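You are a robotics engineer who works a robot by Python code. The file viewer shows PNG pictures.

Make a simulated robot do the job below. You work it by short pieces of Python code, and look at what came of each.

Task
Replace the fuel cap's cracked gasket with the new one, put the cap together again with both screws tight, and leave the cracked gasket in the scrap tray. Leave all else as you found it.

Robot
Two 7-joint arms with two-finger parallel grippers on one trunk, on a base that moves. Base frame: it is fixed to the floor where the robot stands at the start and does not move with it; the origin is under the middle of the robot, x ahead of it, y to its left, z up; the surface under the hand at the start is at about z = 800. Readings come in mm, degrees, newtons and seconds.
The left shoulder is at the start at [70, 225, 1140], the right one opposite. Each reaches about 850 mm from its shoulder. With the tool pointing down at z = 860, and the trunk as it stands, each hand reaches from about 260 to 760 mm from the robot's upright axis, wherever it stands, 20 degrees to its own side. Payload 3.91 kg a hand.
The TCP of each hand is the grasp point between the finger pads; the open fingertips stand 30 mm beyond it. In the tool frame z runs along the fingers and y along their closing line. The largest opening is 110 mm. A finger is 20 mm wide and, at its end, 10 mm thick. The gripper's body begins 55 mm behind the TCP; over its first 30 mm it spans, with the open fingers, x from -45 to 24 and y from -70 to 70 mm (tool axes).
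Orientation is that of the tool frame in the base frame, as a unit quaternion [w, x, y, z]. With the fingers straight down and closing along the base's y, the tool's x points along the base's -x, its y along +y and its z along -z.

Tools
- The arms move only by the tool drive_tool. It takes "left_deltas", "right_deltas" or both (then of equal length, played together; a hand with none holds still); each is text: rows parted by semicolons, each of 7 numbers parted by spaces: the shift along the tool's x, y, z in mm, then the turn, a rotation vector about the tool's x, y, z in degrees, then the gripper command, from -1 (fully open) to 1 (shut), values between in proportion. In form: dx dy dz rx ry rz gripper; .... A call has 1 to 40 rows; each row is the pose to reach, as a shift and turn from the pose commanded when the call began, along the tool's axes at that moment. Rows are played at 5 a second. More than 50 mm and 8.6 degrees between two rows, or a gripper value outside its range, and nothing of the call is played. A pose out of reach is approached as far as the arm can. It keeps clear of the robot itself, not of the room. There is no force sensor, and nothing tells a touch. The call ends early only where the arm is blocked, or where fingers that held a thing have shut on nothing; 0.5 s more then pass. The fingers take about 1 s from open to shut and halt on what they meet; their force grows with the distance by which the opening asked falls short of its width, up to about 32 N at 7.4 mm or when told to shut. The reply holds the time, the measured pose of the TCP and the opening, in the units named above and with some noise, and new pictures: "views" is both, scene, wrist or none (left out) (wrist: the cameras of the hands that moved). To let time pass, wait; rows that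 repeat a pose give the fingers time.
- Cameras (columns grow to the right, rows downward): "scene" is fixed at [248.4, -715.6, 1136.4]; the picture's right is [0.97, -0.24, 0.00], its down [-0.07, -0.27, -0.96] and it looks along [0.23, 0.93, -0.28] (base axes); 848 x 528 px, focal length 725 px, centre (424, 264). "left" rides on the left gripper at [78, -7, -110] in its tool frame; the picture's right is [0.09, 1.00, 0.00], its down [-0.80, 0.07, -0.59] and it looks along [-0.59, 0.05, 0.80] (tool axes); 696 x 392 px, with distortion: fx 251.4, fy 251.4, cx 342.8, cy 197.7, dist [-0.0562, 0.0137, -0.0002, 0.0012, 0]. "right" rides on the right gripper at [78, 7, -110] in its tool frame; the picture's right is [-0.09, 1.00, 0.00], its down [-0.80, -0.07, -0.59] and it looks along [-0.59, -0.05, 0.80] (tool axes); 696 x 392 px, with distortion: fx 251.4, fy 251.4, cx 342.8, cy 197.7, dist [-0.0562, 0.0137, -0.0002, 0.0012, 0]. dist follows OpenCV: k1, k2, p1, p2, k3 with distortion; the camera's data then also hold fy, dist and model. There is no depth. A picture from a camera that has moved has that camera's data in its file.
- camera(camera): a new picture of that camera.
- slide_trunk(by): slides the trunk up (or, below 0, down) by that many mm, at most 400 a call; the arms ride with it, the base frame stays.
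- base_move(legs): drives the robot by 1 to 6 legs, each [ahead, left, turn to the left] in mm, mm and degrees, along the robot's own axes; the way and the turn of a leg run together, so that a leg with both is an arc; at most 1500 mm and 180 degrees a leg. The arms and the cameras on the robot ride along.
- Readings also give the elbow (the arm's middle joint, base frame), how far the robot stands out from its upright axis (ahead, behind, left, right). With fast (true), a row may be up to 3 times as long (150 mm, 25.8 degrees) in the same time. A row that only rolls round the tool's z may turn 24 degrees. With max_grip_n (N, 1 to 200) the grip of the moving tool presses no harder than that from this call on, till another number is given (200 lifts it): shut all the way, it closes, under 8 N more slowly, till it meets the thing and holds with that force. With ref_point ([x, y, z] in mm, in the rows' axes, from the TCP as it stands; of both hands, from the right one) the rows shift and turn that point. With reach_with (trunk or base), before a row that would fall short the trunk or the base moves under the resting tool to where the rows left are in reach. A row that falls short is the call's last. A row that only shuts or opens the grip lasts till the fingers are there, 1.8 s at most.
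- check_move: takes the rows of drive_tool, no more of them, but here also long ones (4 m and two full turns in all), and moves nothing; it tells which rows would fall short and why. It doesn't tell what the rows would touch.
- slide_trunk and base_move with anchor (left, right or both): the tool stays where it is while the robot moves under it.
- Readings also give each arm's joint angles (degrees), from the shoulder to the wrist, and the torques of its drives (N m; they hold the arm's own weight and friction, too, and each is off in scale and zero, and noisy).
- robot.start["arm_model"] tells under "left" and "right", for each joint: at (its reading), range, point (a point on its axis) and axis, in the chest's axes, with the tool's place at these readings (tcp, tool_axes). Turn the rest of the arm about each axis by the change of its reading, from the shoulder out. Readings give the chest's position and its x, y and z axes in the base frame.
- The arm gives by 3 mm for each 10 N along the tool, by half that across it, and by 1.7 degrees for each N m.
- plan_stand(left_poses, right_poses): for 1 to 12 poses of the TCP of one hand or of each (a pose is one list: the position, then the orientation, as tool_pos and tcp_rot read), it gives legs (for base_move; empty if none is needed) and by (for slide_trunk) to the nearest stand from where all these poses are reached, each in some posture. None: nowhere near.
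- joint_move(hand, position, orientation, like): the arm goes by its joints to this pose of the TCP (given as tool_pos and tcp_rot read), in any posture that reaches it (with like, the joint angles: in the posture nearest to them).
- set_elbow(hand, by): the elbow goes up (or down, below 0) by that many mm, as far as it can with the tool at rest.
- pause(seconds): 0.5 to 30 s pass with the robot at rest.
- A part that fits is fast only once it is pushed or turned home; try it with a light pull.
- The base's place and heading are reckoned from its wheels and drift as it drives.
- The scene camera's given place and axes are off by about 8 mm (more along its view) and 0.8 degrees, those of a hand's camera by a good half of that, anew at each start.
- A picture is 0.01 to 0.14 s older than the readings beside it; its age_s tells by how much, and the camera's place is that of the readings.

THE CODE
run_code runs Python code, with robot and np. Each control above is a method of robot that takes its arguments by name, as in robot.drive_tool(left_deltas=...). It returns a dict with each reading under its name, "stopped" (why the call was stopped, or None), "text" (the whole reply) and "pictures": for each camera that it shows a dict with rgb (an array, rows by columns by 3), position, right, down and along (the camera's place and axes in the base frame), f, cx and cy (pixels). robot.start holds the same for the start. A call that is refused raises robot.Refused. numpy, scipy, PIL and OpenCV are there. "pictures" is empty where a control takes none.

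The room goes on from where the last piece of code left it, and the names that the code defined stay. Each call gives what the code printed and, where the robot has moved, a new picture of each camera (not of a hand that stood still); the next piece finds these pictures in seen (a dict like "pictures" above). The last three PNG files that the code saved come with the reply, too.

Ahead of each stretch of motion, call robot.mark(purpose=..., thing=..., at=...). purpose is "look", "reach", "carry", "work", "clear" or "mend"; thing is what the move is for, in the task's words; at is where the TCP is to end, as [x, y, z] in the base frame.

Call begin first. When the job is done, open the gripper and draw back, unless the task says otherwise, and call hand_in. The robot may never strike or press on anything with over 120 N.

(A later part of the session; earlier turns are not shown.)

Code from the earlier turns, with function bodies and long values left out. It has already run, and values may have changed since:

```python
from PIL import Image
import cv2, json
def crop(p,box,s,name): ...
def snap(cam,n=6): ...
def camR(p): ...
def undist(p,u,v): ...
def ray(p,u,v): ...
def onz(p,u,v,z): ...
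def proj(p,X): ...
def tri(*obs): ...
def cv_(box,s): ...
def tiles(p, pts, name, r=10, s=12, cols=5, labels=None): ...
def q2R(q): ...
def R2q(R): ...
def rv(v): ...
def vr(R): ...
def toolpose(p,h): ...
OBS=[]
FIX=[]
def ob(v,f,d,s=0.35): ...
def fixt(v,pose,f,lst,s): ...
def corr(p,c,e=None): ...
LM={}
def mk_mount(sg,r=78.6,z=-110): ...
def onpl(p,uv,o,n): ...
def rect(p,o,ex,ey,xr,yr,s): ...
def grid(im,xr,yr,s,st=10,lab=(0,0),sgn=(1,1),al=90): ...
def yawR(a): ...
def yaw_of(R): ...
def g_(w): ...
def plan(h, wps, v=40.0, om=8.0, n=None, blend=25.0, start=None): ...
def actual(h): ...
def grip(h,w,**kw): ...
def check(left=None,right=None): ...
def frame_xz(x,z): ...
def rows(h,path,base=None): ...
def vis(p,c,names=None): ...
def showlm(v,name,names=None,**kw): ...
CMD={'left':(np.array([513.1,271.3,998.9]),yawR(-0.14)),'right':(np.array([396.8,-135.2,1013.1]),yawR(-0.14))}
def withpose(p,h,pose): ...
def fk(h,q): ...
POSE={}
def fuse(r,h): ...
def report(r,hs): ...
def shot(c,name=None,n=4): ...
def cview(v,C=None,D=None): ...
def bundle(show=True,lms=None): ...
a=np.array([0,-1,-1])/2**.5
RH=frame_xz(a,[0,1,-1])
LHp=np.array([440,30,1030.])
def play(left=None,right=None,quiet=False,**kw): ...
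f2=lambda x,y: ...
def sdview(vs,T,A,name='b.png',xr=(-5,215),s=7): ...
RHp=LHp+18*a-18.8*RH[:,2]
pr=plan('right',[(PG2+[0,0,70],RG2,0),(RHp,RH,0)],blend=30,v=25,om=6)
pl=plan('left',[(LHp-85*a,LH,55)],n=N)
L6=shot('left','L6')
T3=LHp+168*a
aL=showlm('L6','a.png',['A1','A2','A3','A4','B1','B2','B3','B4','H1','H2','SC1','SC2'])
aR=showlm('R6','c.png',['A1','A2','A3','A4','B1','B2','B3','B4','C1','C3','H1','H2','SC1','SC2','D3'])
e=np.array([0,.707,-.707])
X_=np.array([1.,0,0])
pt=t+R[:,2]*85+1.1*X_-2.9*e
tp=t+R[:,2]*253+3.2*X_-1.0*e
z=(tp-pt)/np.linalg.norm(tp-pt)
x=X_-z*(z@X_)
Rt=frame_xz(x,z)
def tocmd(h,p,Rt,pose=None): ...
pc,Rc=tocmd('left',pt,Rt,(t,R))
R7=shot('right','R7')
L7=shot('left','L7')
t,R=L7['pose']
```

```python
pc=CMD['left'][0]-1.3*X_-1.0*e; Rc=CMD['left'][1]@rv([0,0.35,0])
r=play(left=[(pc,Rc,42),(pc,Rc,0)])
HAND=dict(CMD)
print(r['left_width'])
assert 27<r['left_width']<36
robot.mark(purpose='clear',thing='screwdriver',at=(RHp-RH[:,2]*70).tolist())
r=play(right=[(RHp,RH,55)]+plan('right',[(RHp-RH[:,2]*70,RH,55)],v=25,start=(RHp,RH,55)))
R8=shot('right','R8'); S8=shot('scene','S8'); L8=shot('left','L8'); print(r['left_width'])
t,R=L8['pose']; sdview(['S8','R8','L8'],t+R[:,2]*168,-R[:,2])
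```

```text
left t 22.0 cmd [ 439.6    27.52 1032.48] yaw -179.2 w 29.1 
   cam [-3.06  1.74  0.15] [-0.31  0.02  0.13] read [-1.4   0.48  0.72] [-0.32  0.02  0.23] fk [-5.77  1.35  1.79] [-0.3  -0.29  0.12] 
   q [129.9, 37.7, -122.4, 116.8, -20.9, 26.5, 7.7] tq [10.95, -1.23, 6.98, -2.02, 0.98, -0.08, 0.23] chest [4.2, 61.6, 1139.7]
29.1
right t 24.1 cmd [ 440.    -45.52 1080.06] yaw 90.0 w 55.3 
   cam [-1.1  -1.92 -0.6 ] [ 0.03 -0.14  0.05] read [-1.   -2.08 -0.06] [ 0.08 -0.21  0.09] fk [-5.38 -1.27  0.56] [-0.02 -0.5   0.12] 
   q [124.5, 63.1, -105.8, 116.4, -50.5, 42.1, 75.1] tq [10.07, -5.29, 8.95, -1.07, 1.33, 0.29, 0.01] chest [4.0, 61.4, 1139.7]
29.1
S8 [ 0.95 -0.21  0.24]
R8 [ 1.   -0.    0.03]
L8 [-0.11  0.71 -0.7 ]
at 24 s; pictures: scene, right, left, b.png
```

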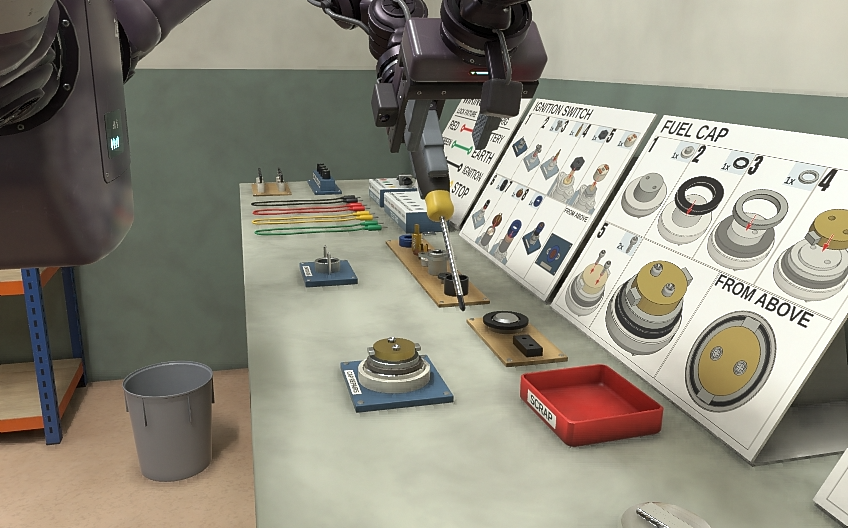

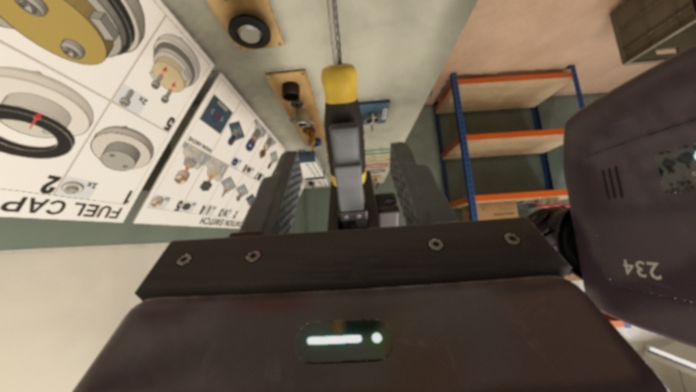

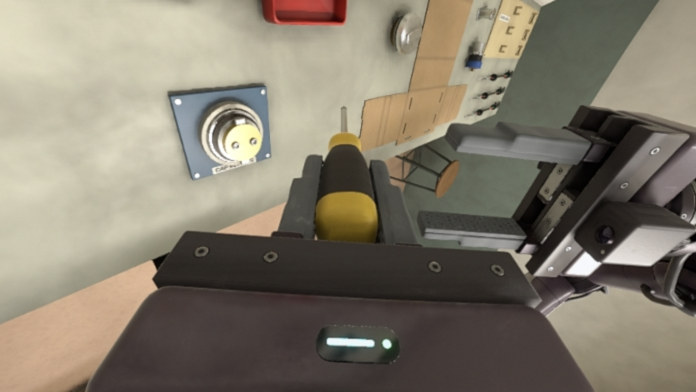

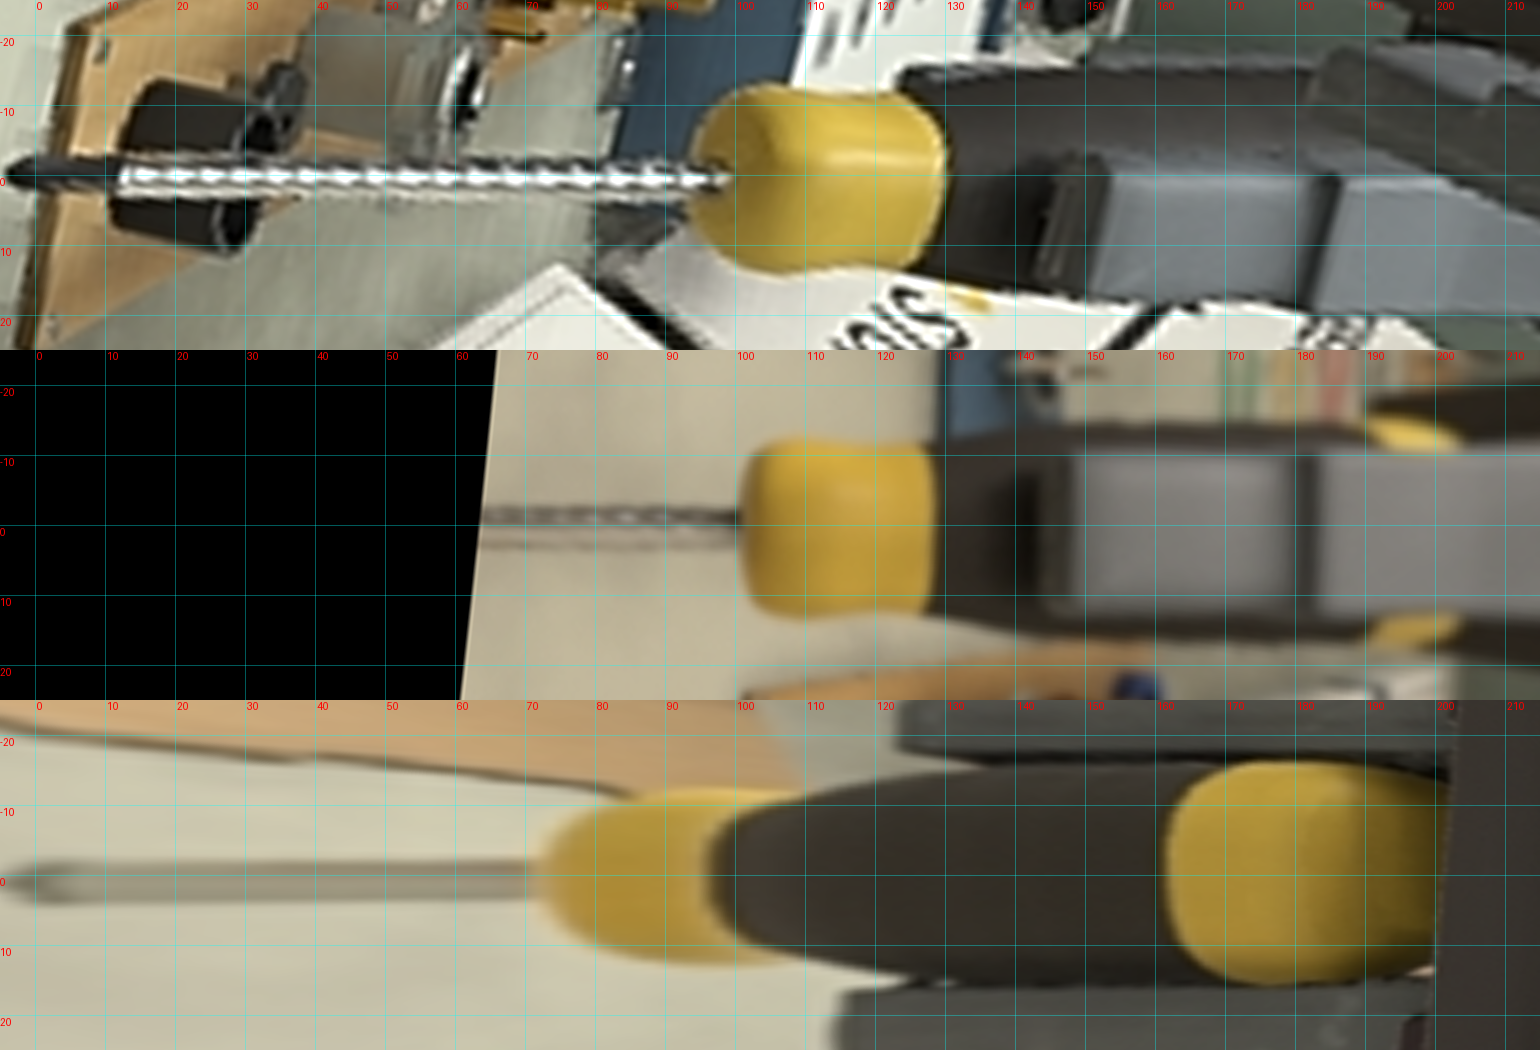

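```python
TIP=np.array([-0.2,-1.0,171.0])
RW=yawR(45)@rv([-32,0,0]); PW=np.array([490,-35,845.])
pr=plan('right',[([470,-120,1010],yawR(60)@rv([-25,-15,0]),30),(PW+[10,-25,60],RW,20),(PW,RW,20)],v=30,om=7,blend=50)
def lpose(tip,yaw): 
    R=yawR(yaw)@RAX; return np.array(tip,float)-R@TIP,R,0
RAX=np.eye(3)
pl=[(*CMD['left'],0)]*3+plan('left',[lpose([400,10,885],-250),lpose([395,-10,862],-320)],v=30,om=8,blend=60)
print(len(pl),len(pr))
N=max(len(pl),len(pr))
ex=[lpose([395,-10,845],y) for y in (-330,-340,-350,-360,-370,-300,-250,-200,-150,-100,-60,-40,-30,-20)]
c=check(left=pl+[pl[-1]]*(N-len(pl))+ex,right=pr+[pr[-1]]*(N-len(pr)+len(ex)))
q=corr(withpose(R8,'right',(PW,RW)),'right'); print(q['position'],proj(q,[LM['SC1'],LM['SC2'],LM['SC1']+[0,0,25],LM['A1'],LM['A3'],LM['A4']]))
print(np.array([p+R@TIP for p,R,w in pl])[::3])
```

```text
25 15
every row is in reach
[ 475.93 -125.89  939.35] [[469.43  59.7 ]
 [480.31  84.01]
 [515.3   64.25]
 [430.3  -64.54]
 [343.39  76.82]
 [419.36 150.3 ]]
[[442.58 -91.29 909.53]
 [439.16 -89.46 907.94]
 [412.74 -67.11 894.35]
 [397.82 -37.8  885.01]
 [395.64  -7.14 882.53]
 [399.04   6.29 881.58]
 [397.96   1.1  874.77]
 [396.32  -5.26 867.47]
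 [395.   -10.   862.  ]]
at 24 s; pictures: scene
```

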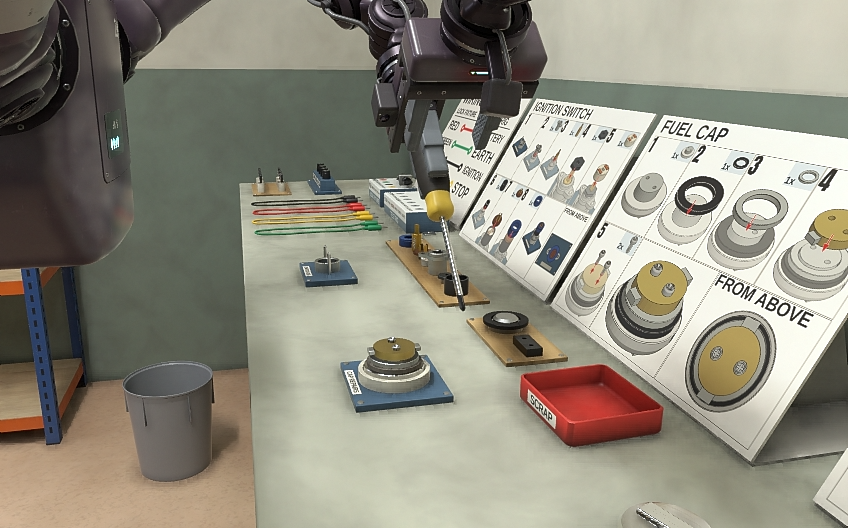

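```python
pl=[(*CMD['left'],0)]*2+plan('left',[lpose([400,10,885],-250),lpose([395,-10,860],-355)],v=30,om=8,blend=60)
pr=plan('right',[([475,-125,1020],yawR(60)@rv([-25,-15,0]),30),(PW+[10,-25,60],RW,24),(PW,RW,24)],v=30,om=7,blend=50,n=21)
BOX=[([-11,-45,-55],[11,45,30]),([-45,-70,-130],[30,70,-55]),([55,-25,-135],[100,35,-85])]
def clr(lp,rp):
    pts=lp[0]+np.linspace(0,171,30)[:,None]*lp[1][:,2]; q=(pts-rp[0])@rp[1]
    return min(np.linalg.norm(q-np.clip(q,lo,hi),axis=1).min() for lo,hi in BOX)
d=[clr(l,pr[min(i,len(pr)-1)]) for i,l in enumerate(pl)]; print(np.round(d))
c=check(left=pl,right=pr+[pr[-1]]*(len(pl)-len(pr)))
if 'every row' in c['text'] and min(d)>35:
    robot.mark(purpose='carry',thing='screwdriver to the first screw',at=pl[-1][0].tolist())
    r=play(left=pl,right=pr); print(r['text'])
    R9=shot('right','R9'); S9=shot('scene','S9'); L9=shot('left','L9')
    aL=showlm('L9','a.png',['A1','A2','A3','A4','B1','B2','B3','B4','H1','H2','SC1','SC2'])
    aR=showlm('R9','b.png',['A1','A2','A3','A4','B1','B2','B3','B4','C1','C3','H1','H2','SC1','SC2','D3'])
    crop(R9,(420,0,560,140),8,'c.png')
```

```text
[56. 57. 58. 60. 62. 66. 70. 76. 80. 83. 83. 82. 79. 76. 73. 68. 63. 58.
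 54. 54. 55. 54. 54. 53. 53. 52. 52. 52.]
every row is in reach
left t 30.4 cmd [ 394.71   -9.02 1031.  ] yaw 5.0 w 29.1 
   cam [-1.06  2.06  1.54] [0.13 0.07 0.1 ] read [-0.51 -0.28  1.4 ] [ 0.11  0.   -0.07] fk [-4.33 -0.34  2.44] [ 0.08 -0.23 -0.09] 
   q [154.6, -6.3, -127.7, 102.5, -28.1, 53.2, -147.4] tq [9.24, 7.86, 2.1, -5.72, -0.3, -0.07, 0.22] chest [5.1, 60.3, 1139.7]
right t 30.4 cmd [490. -35. 845.] yaw 45.0 w 25.4 
   cam [-0.09 -0.9   0.16] [ 0.16 -0.08  0.17] read [ 0.5 -0.8  1.4] [-0.03 -0.11  0.11] fk [-3.67 -0.78  2.17] [ 0.07 -0.21  0.23] 
   q [100.1, 26.8, -118.2, 78.9, -63.0, 44.8, 99.7] tq [16.05, -1.79, 8.2, -0.14, 0.3, 0.57, -0.05] chest [5.1, 60.3, 1139.7]
time: 30.4
left_tool_pos: [394.2, -9.3, 1032.4]
left_tcp_rot: [0.0, -0.043, 0.999, 0.001]
left_width: 29.1
left_joint angles: [154.6, -6.3, -127.7, 102.5, -28.1, 53.2, -147.4]
left_joint torques: [9.24, 7.86, 2.1, -5.72, -0.3, -0.07, 0.22]
left_elbow: [207.0, 237.1, 1404.6]
right_tool_pos: [490.5, -35.8, 846.4]
right_tcp_rot: [-0.105, -0.369, 0.888, 0.254]
right_width: 25.4
right_joint angles: [100.1, 26.8, -118.2, 78.9, -63.0, 44.8, 99.7]
right_joint torques: [16.05, -1.79, 8.2, -0.14, 0.3, 0.57, -0.05]
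right_elbow: [344.4, -285.1, 1179.9]
left joints allow a turn about the tool's z of: [40.0, -340.0]
right joints allow a turn about the tool's z of: [80.0, -290.0]
trunk travel left (down, up): [-635.0, 305.0]
robot x, y, heading: [0.3, 64.5, -0.2]
stands out: [624.0, 265.0, 285.0, 426.0]
chest position: [5.1, 60.3, 1139.7]
chest axes: [[1.0, -0.0026, -0.0043], [0.0026, 1.0, 0.0011], [0.0043, -0.0011, 1.0]]
at 30 s; pictures: scene, right, left, a.png, b.png, c.png
```

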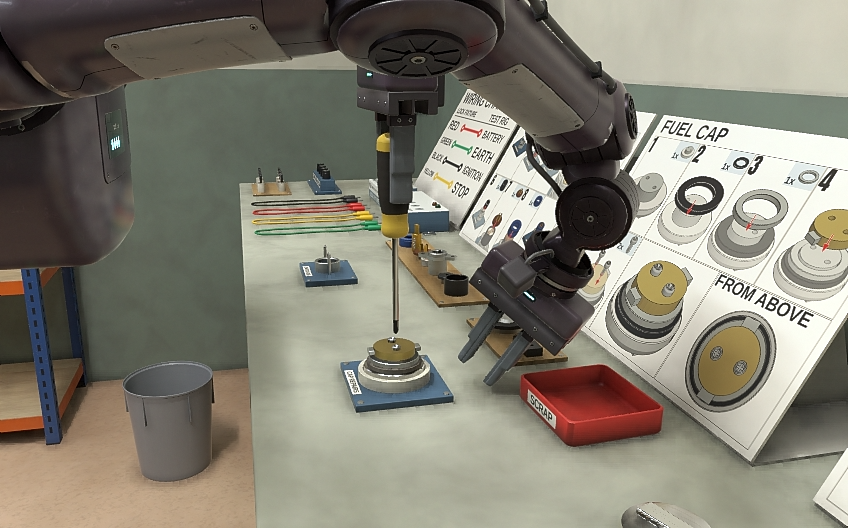

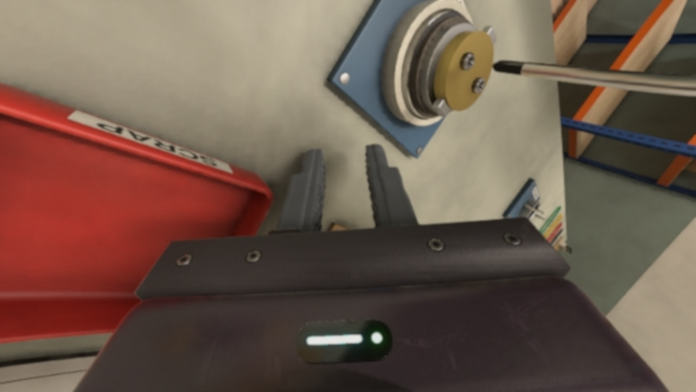

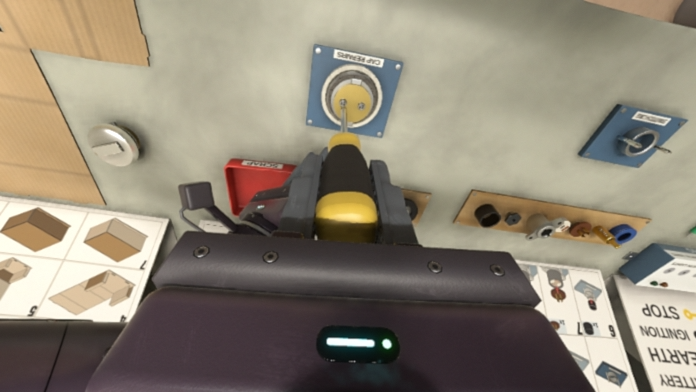

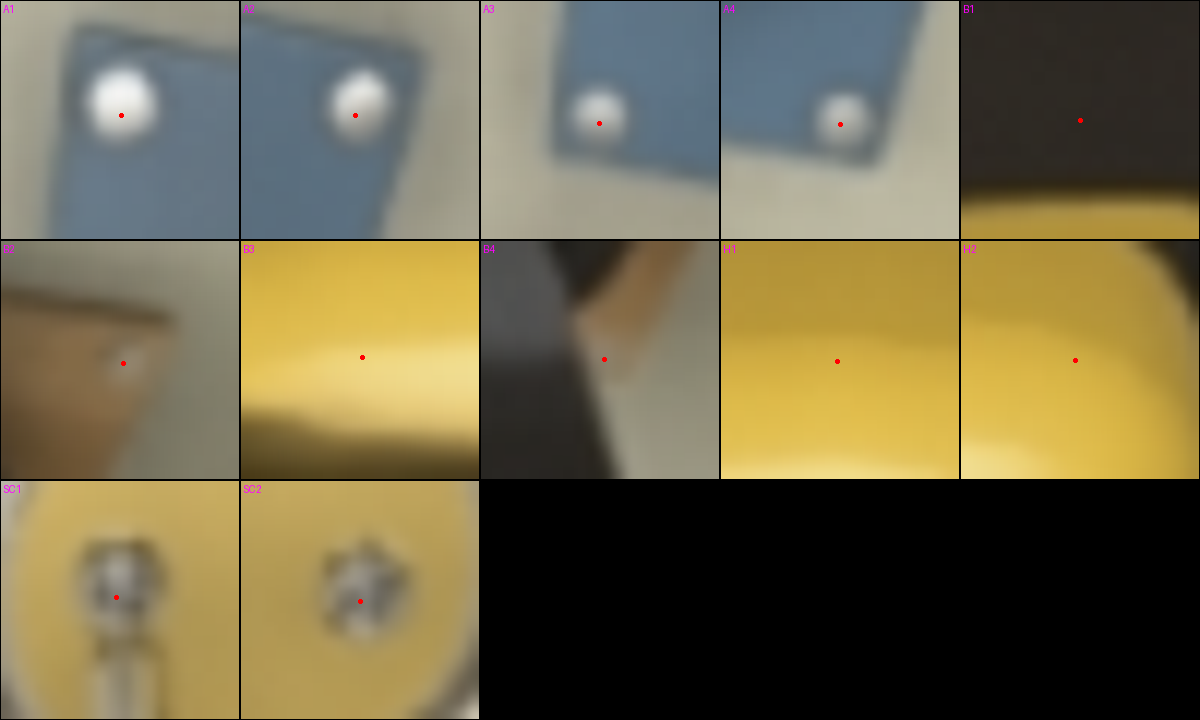

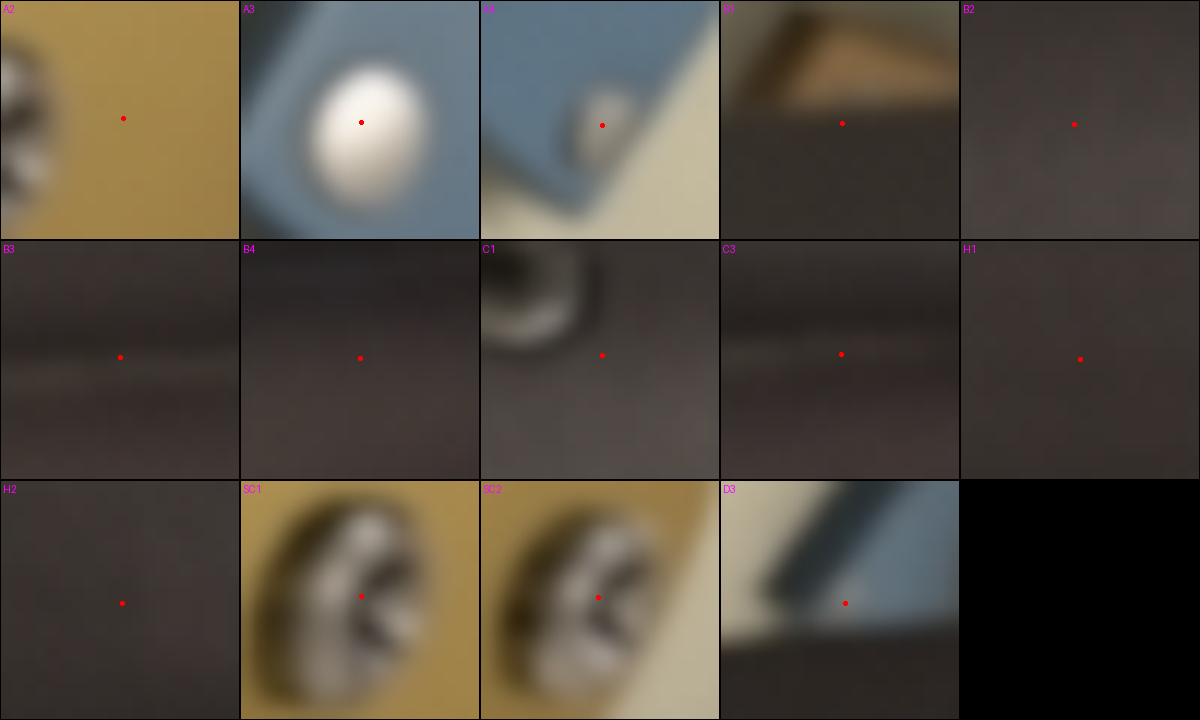

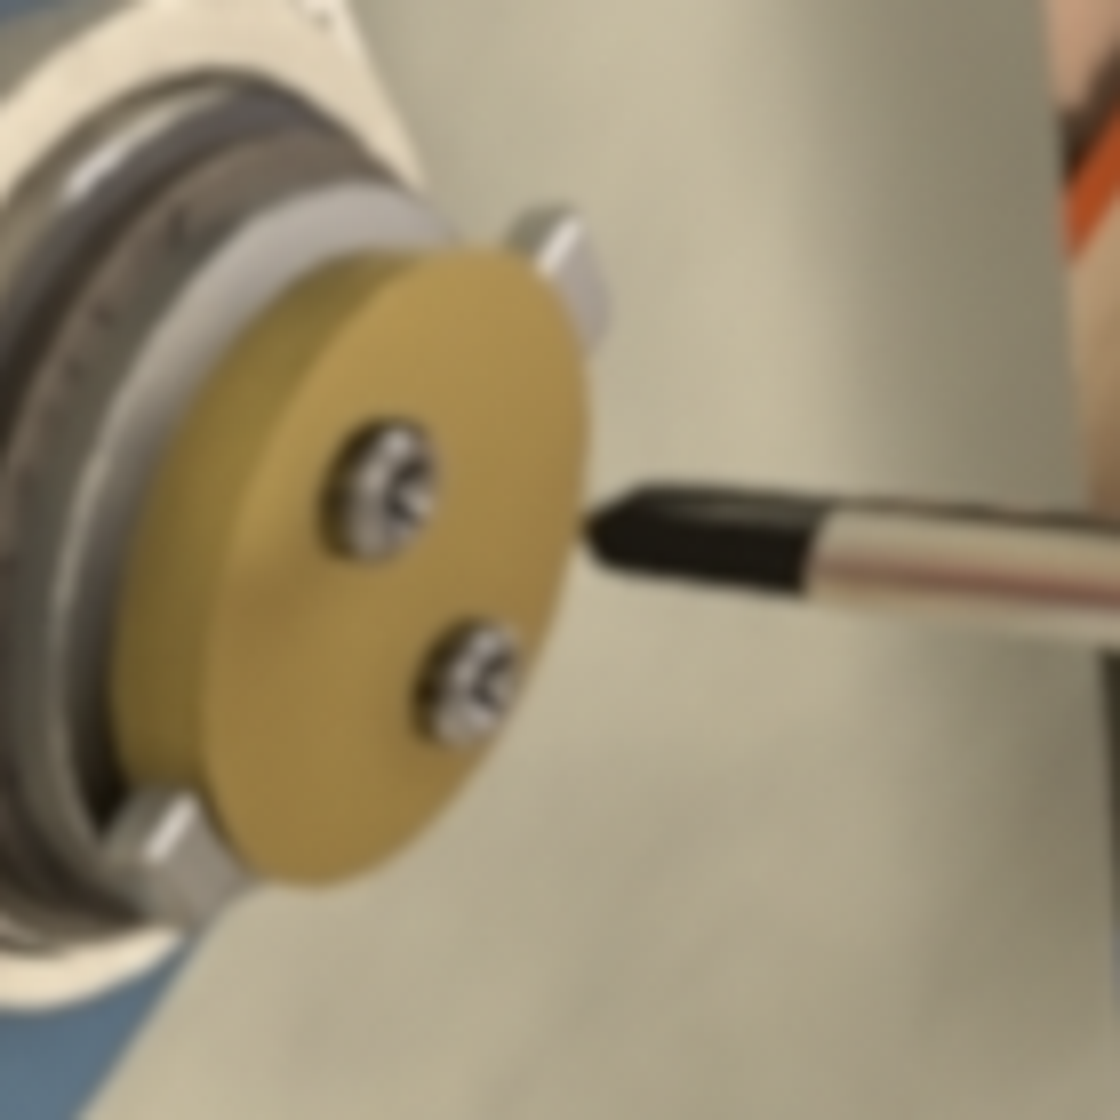

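```python
aL(A1=(122,106),A2=(360,107),A3=(599,117),A4=(843,120),B2=(127,364))
aR(A3=(368,139),A4=(603,131))
OBS[:]=[o for o in OBS if o[1] not in('SC1','SC2','HOLE')]
bundle(lms=['A1','A2','A3','A4','B1','H1','H2','PEG'])
C0=np.mean([LM[k] for k in('A1','A2','A3','A4')],0); print(C0)
def side(vs,X,name='a.png',xr=(-12,12),zr=(-25,10),s=20,st=2,ret=False):
    ims=[]
    for v in vs:
        c=cview(v) if isinstance(v,str) else v; e=np.cross(np.array(X)-c['position'],[0,0,1]); e/=np.linalg.norm(e)
        if not ret: print(v if isinstance(v,str) else '',e)
        ims.append(grid(rect(c,X,e,[0,0,-1],xr,zr,s),xr,zr,s,st,lab=(0,X[2]),sgn=(1,-1),al=60))
    if ret: return np.hstack(ims)
    Image.fromarray(np.hstack(ims)).save(name)
def top(vs,X,name='b.png',r=26,s=14,st=5,circles=(),ret=False):
    ims=[]
    for v in vs:
        c=cview(v) if isinstance(v,str) else v
        im=grid(rect(c,X,[1,0,0],[0,-1,0],(-r,r),(-r,r),s),(-r,r),(-r,r),s,st,sgn=(1,-1),al=50)
        for x,y,rr in circles: cv2.circle(im,(int(((x+r)*s-.5)*16),int(((r-y)*s-.5)*16)),int(rr*s*16),(255,0,0),1,cv2.LINE_AA,4)
        ims.append(im)
    if ret: return np.hstack(ims)
    Image.fromarray(np.hstack(ims)).save(name)
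side(['S9','R9'],[C0[0],C0[1]-11,848],s=28)
top(['L9','R9'],[C0[0],C0[1],844],circles=[(0,0,22),(0,11,4.5),(0,-11,4.5)])
Image.fromarray(np.vstack([top(['L9','R9','S9'],[C0[0],C0[1]+d,847.5],r=7,s=30,st=7,ret=True) for d in (11,-11)])).save('c.png')
```

```text
cost 44.86107765056726 191
scene [-2.85 -2.29 22.93  0.58  0.15 -0.22] [1.22 1.1  1.65 0.07 0.09 0.13]
left [-1.38 -2.16 -4.62  0.16 -0.04 -0.42] [0.52 0.55 0.65 0.12 0.1  0.09]
right [-2.59  2.65  3.26  0.07  0.5   0.17] [0.38 0.39 0.54 0.12 0.11 0.08]
A1 [350.73 -47.82 807.33] [0.3  0.35 0.4 ]
A2 [350.5   49.93 807.34] [0.35 0.4  0.41]
A3 [438.45 -47.82 807.32] [0.29 0.31 0.4 ]
A4 [438.35  49.92 807.3 ] [0.31 0.34 0.41]
B1 [532.27  22.14 804.83] [0.36 0.42 0.52]
H1 [564.19  36.17 814.22] [0.4  0.47 0.54]
H2 [564.26  58.18 814.2 ] [0.4  0.46 0.54]
PEG [564.5 120.6 819.5] [0.48 0.52 0.63]
R4 [-0.24 -0.12  0.25  0.05 -0.03  0.  ]
L4 [ 0.22  0.2   0.22 -0.02 -0.04  0.09]
R6 [ 0.13 -0.49 -0.41 -0.12  0.02 -0.06]
L6 [ 0.46  0.23 -0.1   0.03 -0.09 -0.01]
R9 [-0.26 -0.42 -0.06  0.    0.    0.01]
L9 [ 0.36  0.07 -0.14 -0.01 -0.04  0.01]
[394.51   1.05 807.32]
S9 [ 0.98 -0.21  0.  ]
R9 [ 0.82  0.57 -0.  ]
at 30 s; pictures: a.png, b.png, c.png
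```

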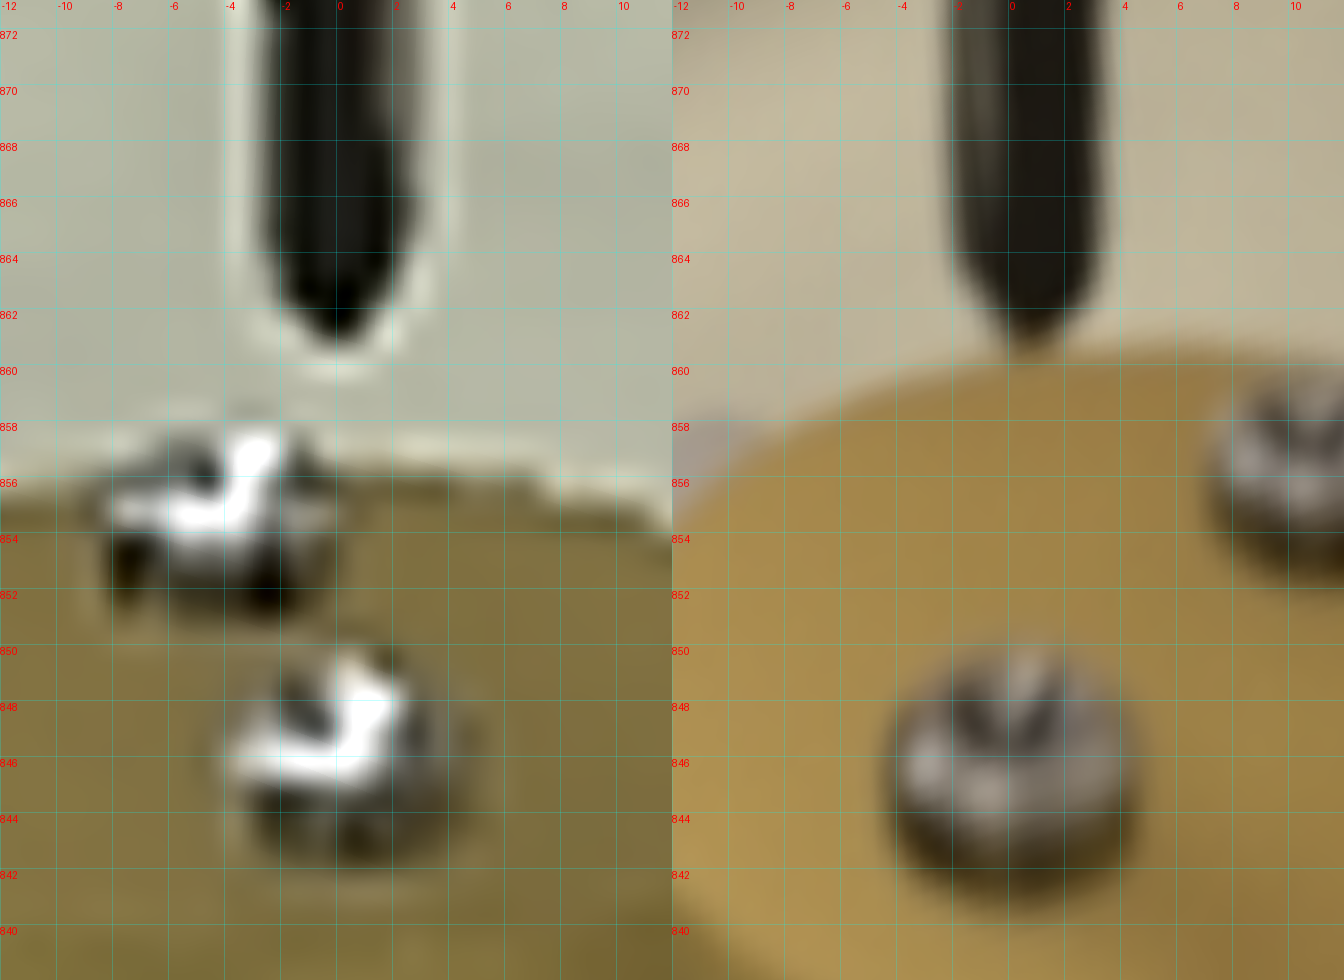

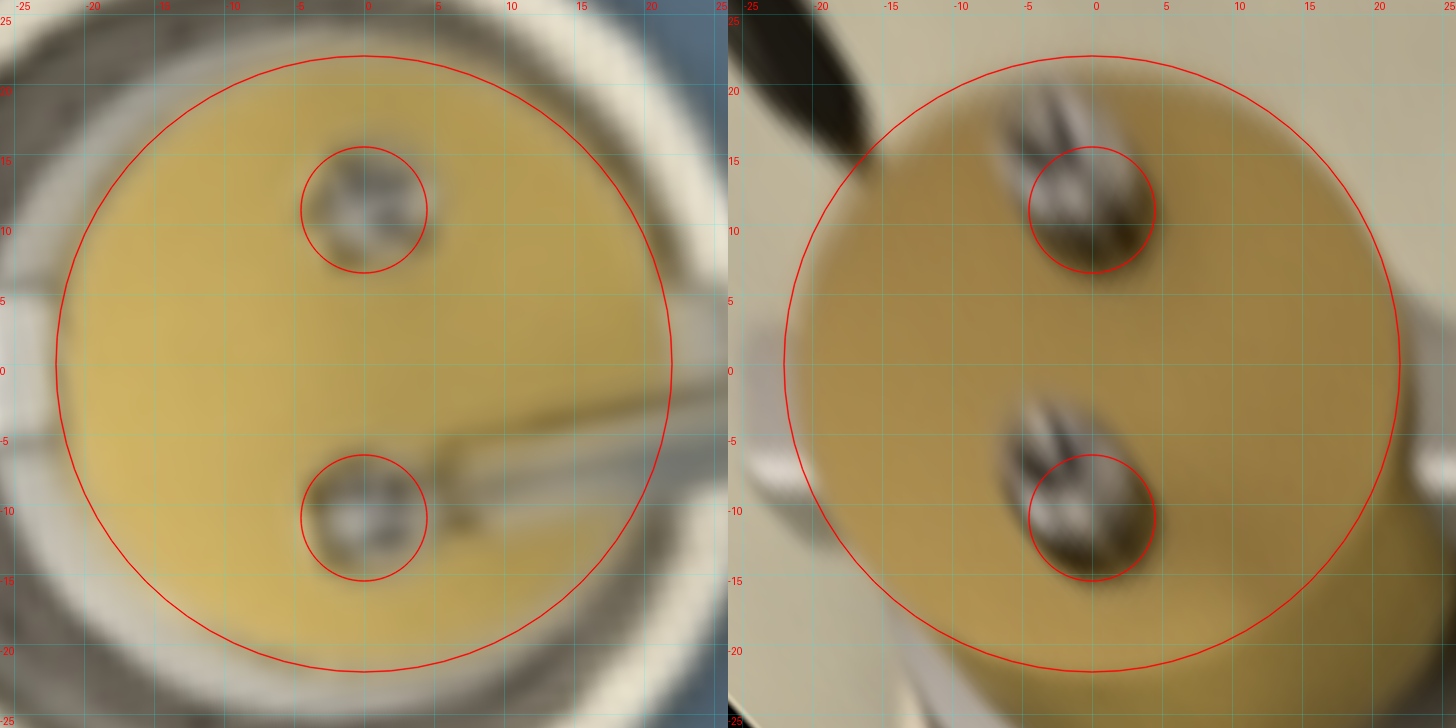

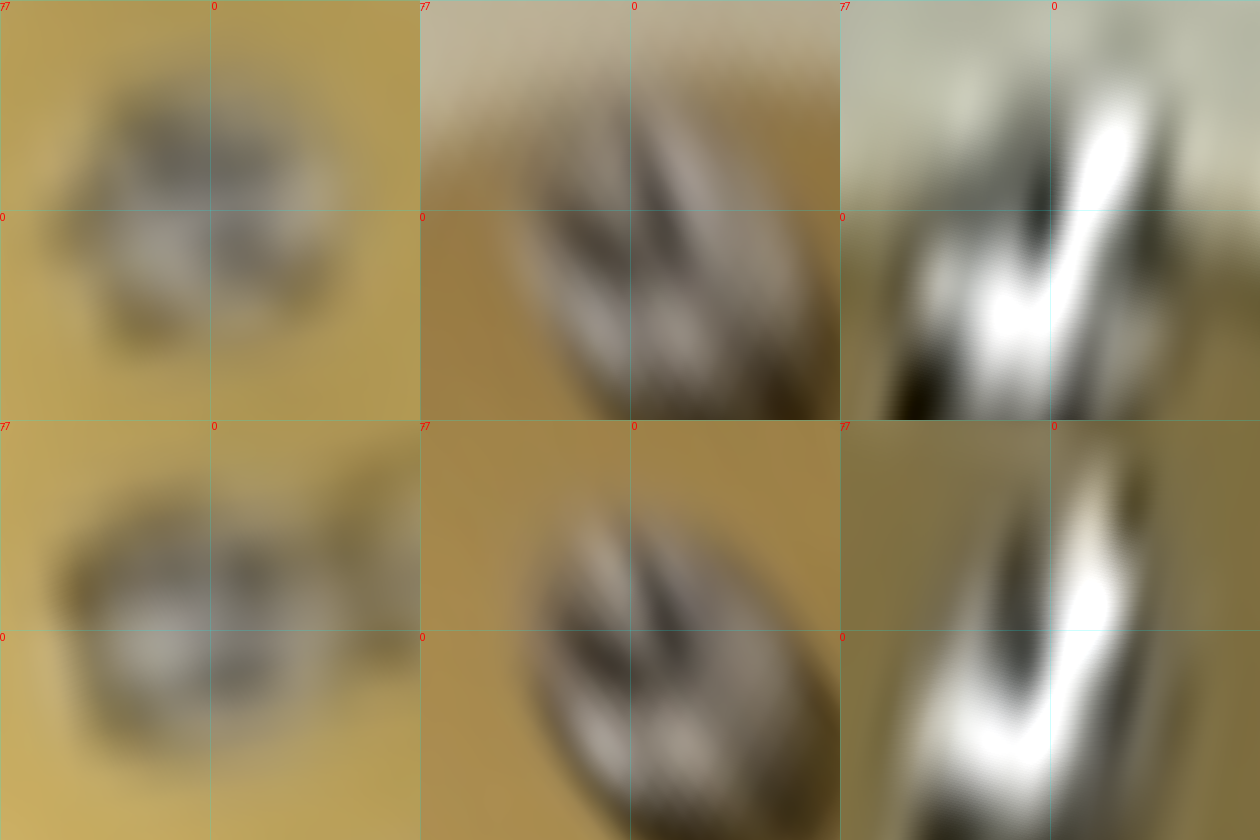

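```python
SC={1:np.array([394.7,-9.9,847.3]),2:np.array([394.7,12.1,847.3])}
CT={1:np.array([395.1,-10.6])}
robot.mark(purpose='reach',thing='first screw',at=lpose([*CT[1],844.5],-360)[0].tolist())
r=play(left=plan('left',[lpose([*CT[1],850],-360),lpose([*CT[1],844.5],-360)],v=5,blend=2))
cnt=[10]
def look(k,name='a.png',zr=(-14,8),s=28):
    cnt[0]+=1; i=cnt[0]; shot('right','R%d'%i); shot('scene','S%d'%i)
    im=side(['S%d'%i,'R%d'%i],[SC[k][0],SC[k][1],848],zr=zr,s=s,ret=True)
    if name: Image.fromarray(im).save(name)
    return im
look(1); print(cnt)
```

```text
left t 31.6 cmd [ 394.9   -9.6 1015.5] yaw 0.0 w 29.1 
   cam [-2.77 -0.23 -0.06] [0.23 0.06 0.35] read [-1.1 -0.3 -0.2] [ 0.34 -0.11  0.34] fk [-4.34 -0.87  2.98] [ 0.21 -0.22  0.27] 
   q [153.6, -7.6, -128.7, 102.9, -26.4, 51.4, -150.9] tq [9.1, 7.42, 1.92, -4.57, -0.37, -0.34, 0.23] chest [4.8, 60.4, 1139.8]
[11]
at 32 s; pictures: scene, left, a.png
```

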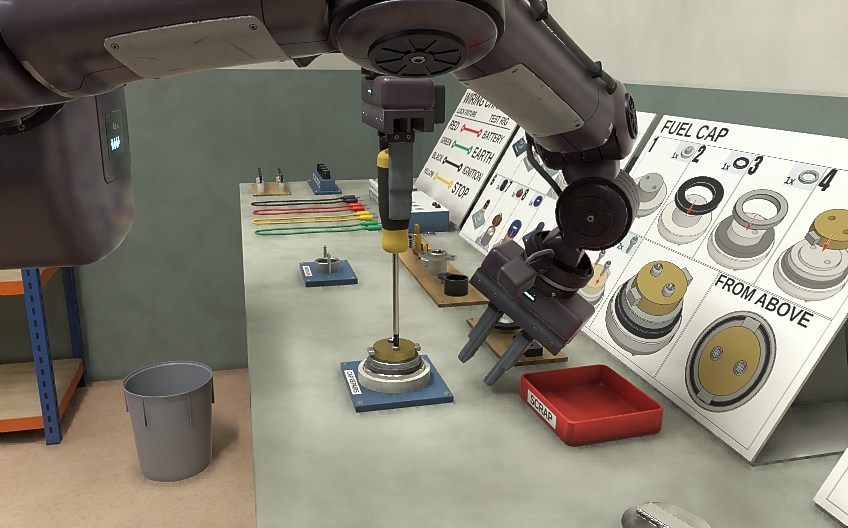

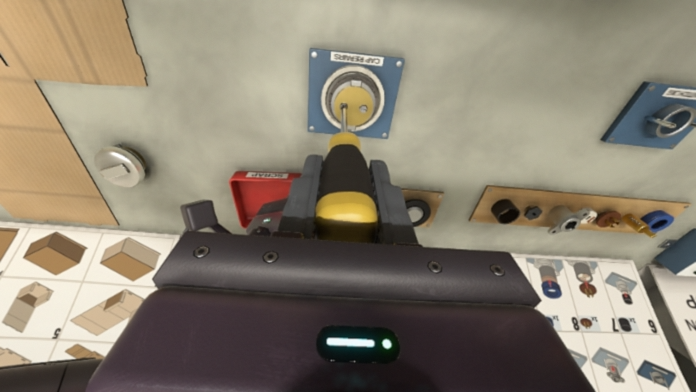

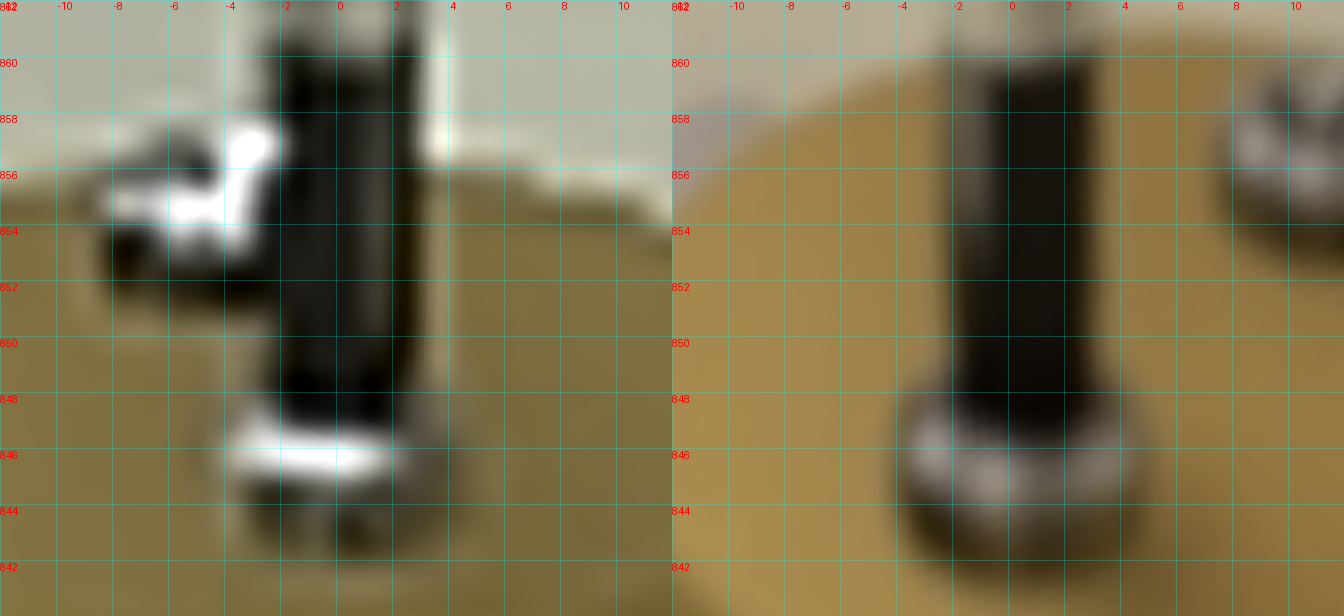

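```python
RFIX=cview('R9')
def look(k,name='a.png',zr=(-16,8),s=24,X=None):
    cnt[0]+=1; i=cnt[0]; p=shot('right','R%d'%i); shot('scene','S%d'%i); q=dict(RFIX); q['rgb']=p['rgb']
    im=side(['S%d'%i,q],[SC[k][0],SC[k][1],848] if X is None else X,zr=zr,s=s,ret=True)
    if name: Image.fromarray(im).save(name)
    return im
def turn(xy,y0,y1,z0,z1,om=20):
    n=int(np.ceil(abs(y1-y0)/om+1.6)); k=np.arange(n)+.5; sp=np.minimum(1,np.minimum(k,n-k)/1.6); u=np.cumsum(sp)/sp.sum()
    return [lpose([*xy,z0+(z1-z0)*f],y0+(y1-y0)*f) for f in u]
robot.mark(purpose='work',thing='first screw',at=lpose([*CT[1],841],-360)[0].tolist())
r=play(left=[lpose([*CT[1],842.5],-360),lpose([*CT[1],840.5],-360)])
i1=look(1,None)
r=play(left=turn(CT[1],-360,-320,840.5,840.5,om=8))
i2=look(1,None); Image.fromarray(np.vstack([i1,i2])).save('a.png')
```

```text
left t 32.2 cmd [ 394.9   -9.6 1011.5] yaw 0.0 w 29.1 
   cam [-2.83 -0.15  3.97] [0.22 0.05 0.35] read [-1.2 -0.2  3.8] [ 0.34 -0.11  0.34] fk [-4.16  0.72  6.77] [ 0.26 -0.25  0.24] 
   q [153.5, -7.7, -128.8, 102.8, -26.4, 51.4, -151.0] tq [5.75, 4.85, 0.66, -3.18, -0.23, -0.39, 0.16] chest [4.3, 61.9, 1139.9]
left t 33.9 cmd [ 394.3    -9.96 1011.5 ] yaw 40.0 w 29.1 
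   cam [-1.34 -0.7   4.07] [ 0.01 -0.27 -0.17] read [-2.   -1.64  4.8 ] [ 0.01 -0.36 -0.12] fk [-4.6  -1.49  7.43] [ 0.06 -0.55 -0.14] 
   q [148.4, -4.5, -123.0, 102.3, -38.4, 48.7, -117.3] tq [7.33, 6.18, 2.43, -2.77, -0.35, -0.19, 0.21] chest [5.0, 59.4, 1141.3]
at 34 s; pictures: scene, left, a.png
```

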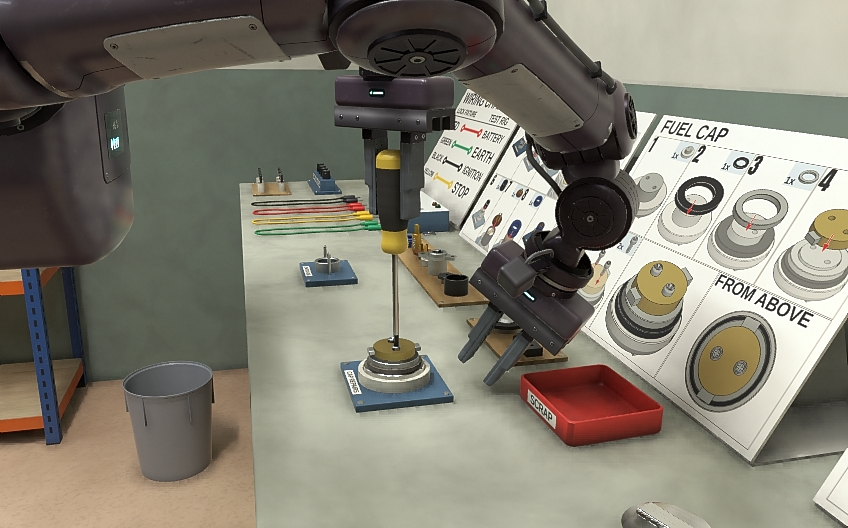

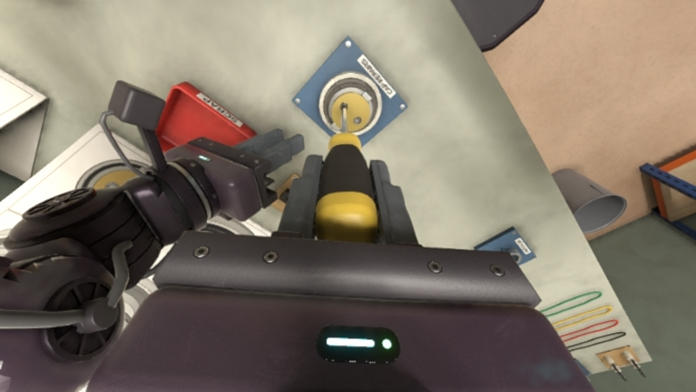

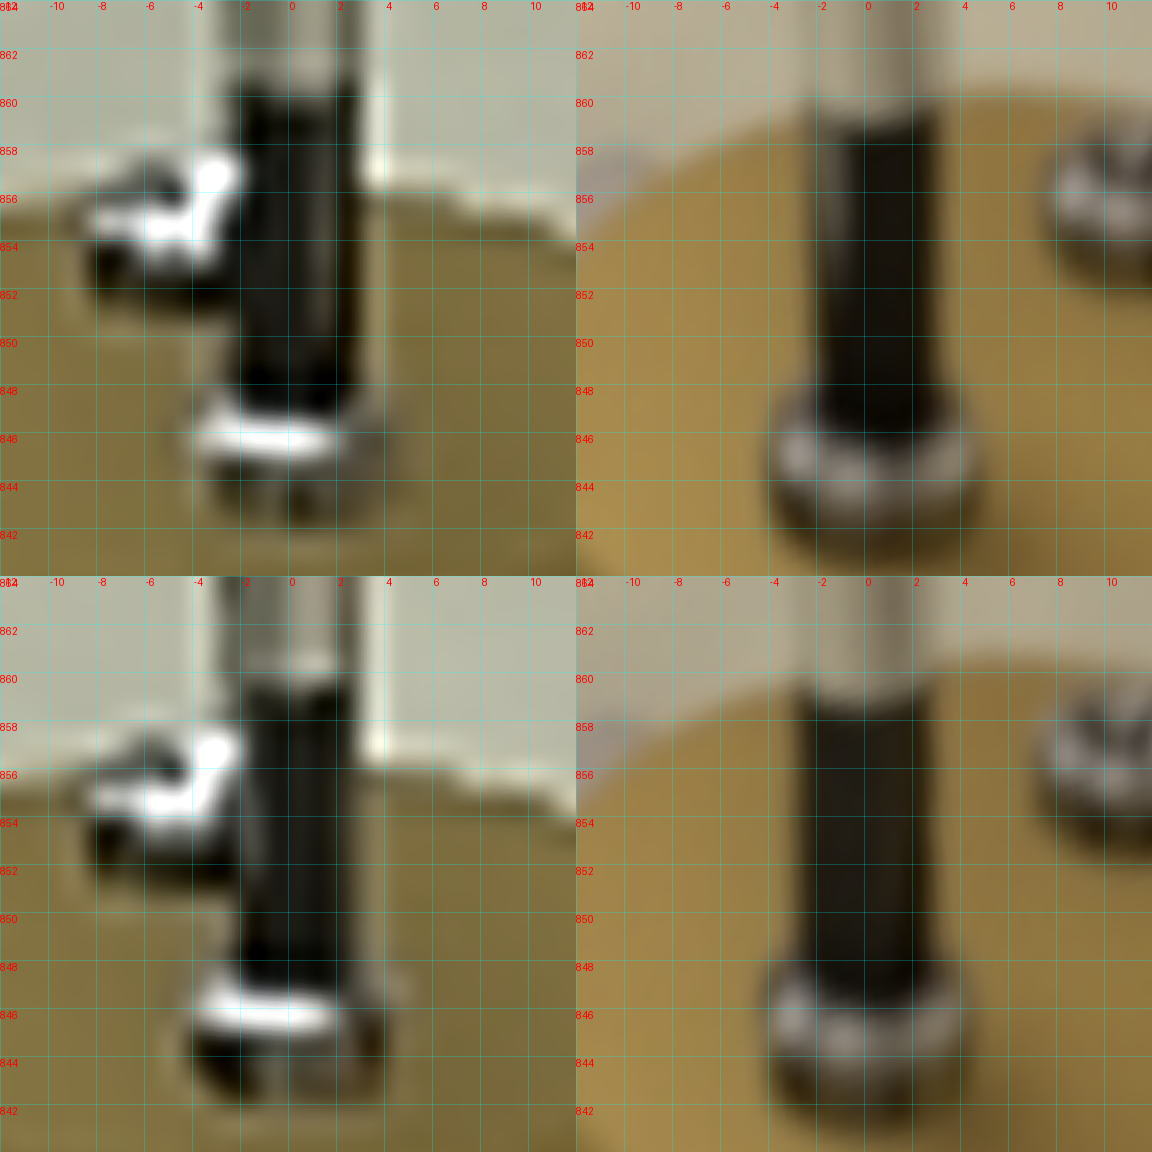

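```python
try:
    r=play(left=turn(CT[1],-320,-90,840.5,842.3,om=20))
except robot.Refused as ex_:
    print('refused',ex_)
look(1); print(r['text'])
```

```text
left t 37.1 cmd [ 396.1  -10.4 1013.3] yaw -90.0 w 29.1 
   cam [-0.23  1.17  3.65] [0.18 0.1  0.23] read [-2.3 -0.2  3.4] [ 0.08 -0.08  0.16] fk [-3.7  -0.78  5.66] [ 0.18 -0.21  0.12] 
   q [130.8, 0.8, -106.0, 96.8, -69.5, 38.5, 97.5] tq [9.42, 4.05, 4.26, -2.07, -0.02, -0.21, 0.16] chest [5.2, 59.4, 1141.5]
time: 37.1
left_tool_pos: [393.8, -10.6, 1016.7]
left_tcp_rot: [0.0, 0.706, 0.708, 0.001]
left_width: 29.1
left_joint angles: [130.8, 0.8, -106.0, 96.8, -69.5, 38.5, 97.5]
left_joint torques: [9.42, 4.05, 4.26, -2.07, -0.02, -0.21, 0.16]
left_elbow: [304.9, 270.8, 1331.2]
right_tool_pos: [489.4, -34.9, 845.9]
right_tcp_rot: [-0.105, -0.369, 0.888, 0.254]
right_width: 25.4
right_joint angles: [100.1, 26.8, -118.2, 78.8, -63.0, 44.8, 99.7]
right_joint torques: [15.69, -1.84, 7.81, -0.13, 0.35, 0.5, -0.03]
right_elbow: [338.8, -280.6, 1178.6]
left joints allow a turn about the tool's z of: [260.0, -80.0]
trunk travel left (down, up): [-635.0, 305.0]
robot x, y, heading: [0.3, 64.5, -0.2]
stands out: [624.0, 265.0, 284.0, 426.0]
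chest position: [5.2, 59.4, 1141.5]
chest axes: [[1.0, -0.0026, -0.004], [0.0026, 1.0, 0.001], [0.004, -0.001, 1.0]]
at 37 s; pictures: scene, left, a.png
```

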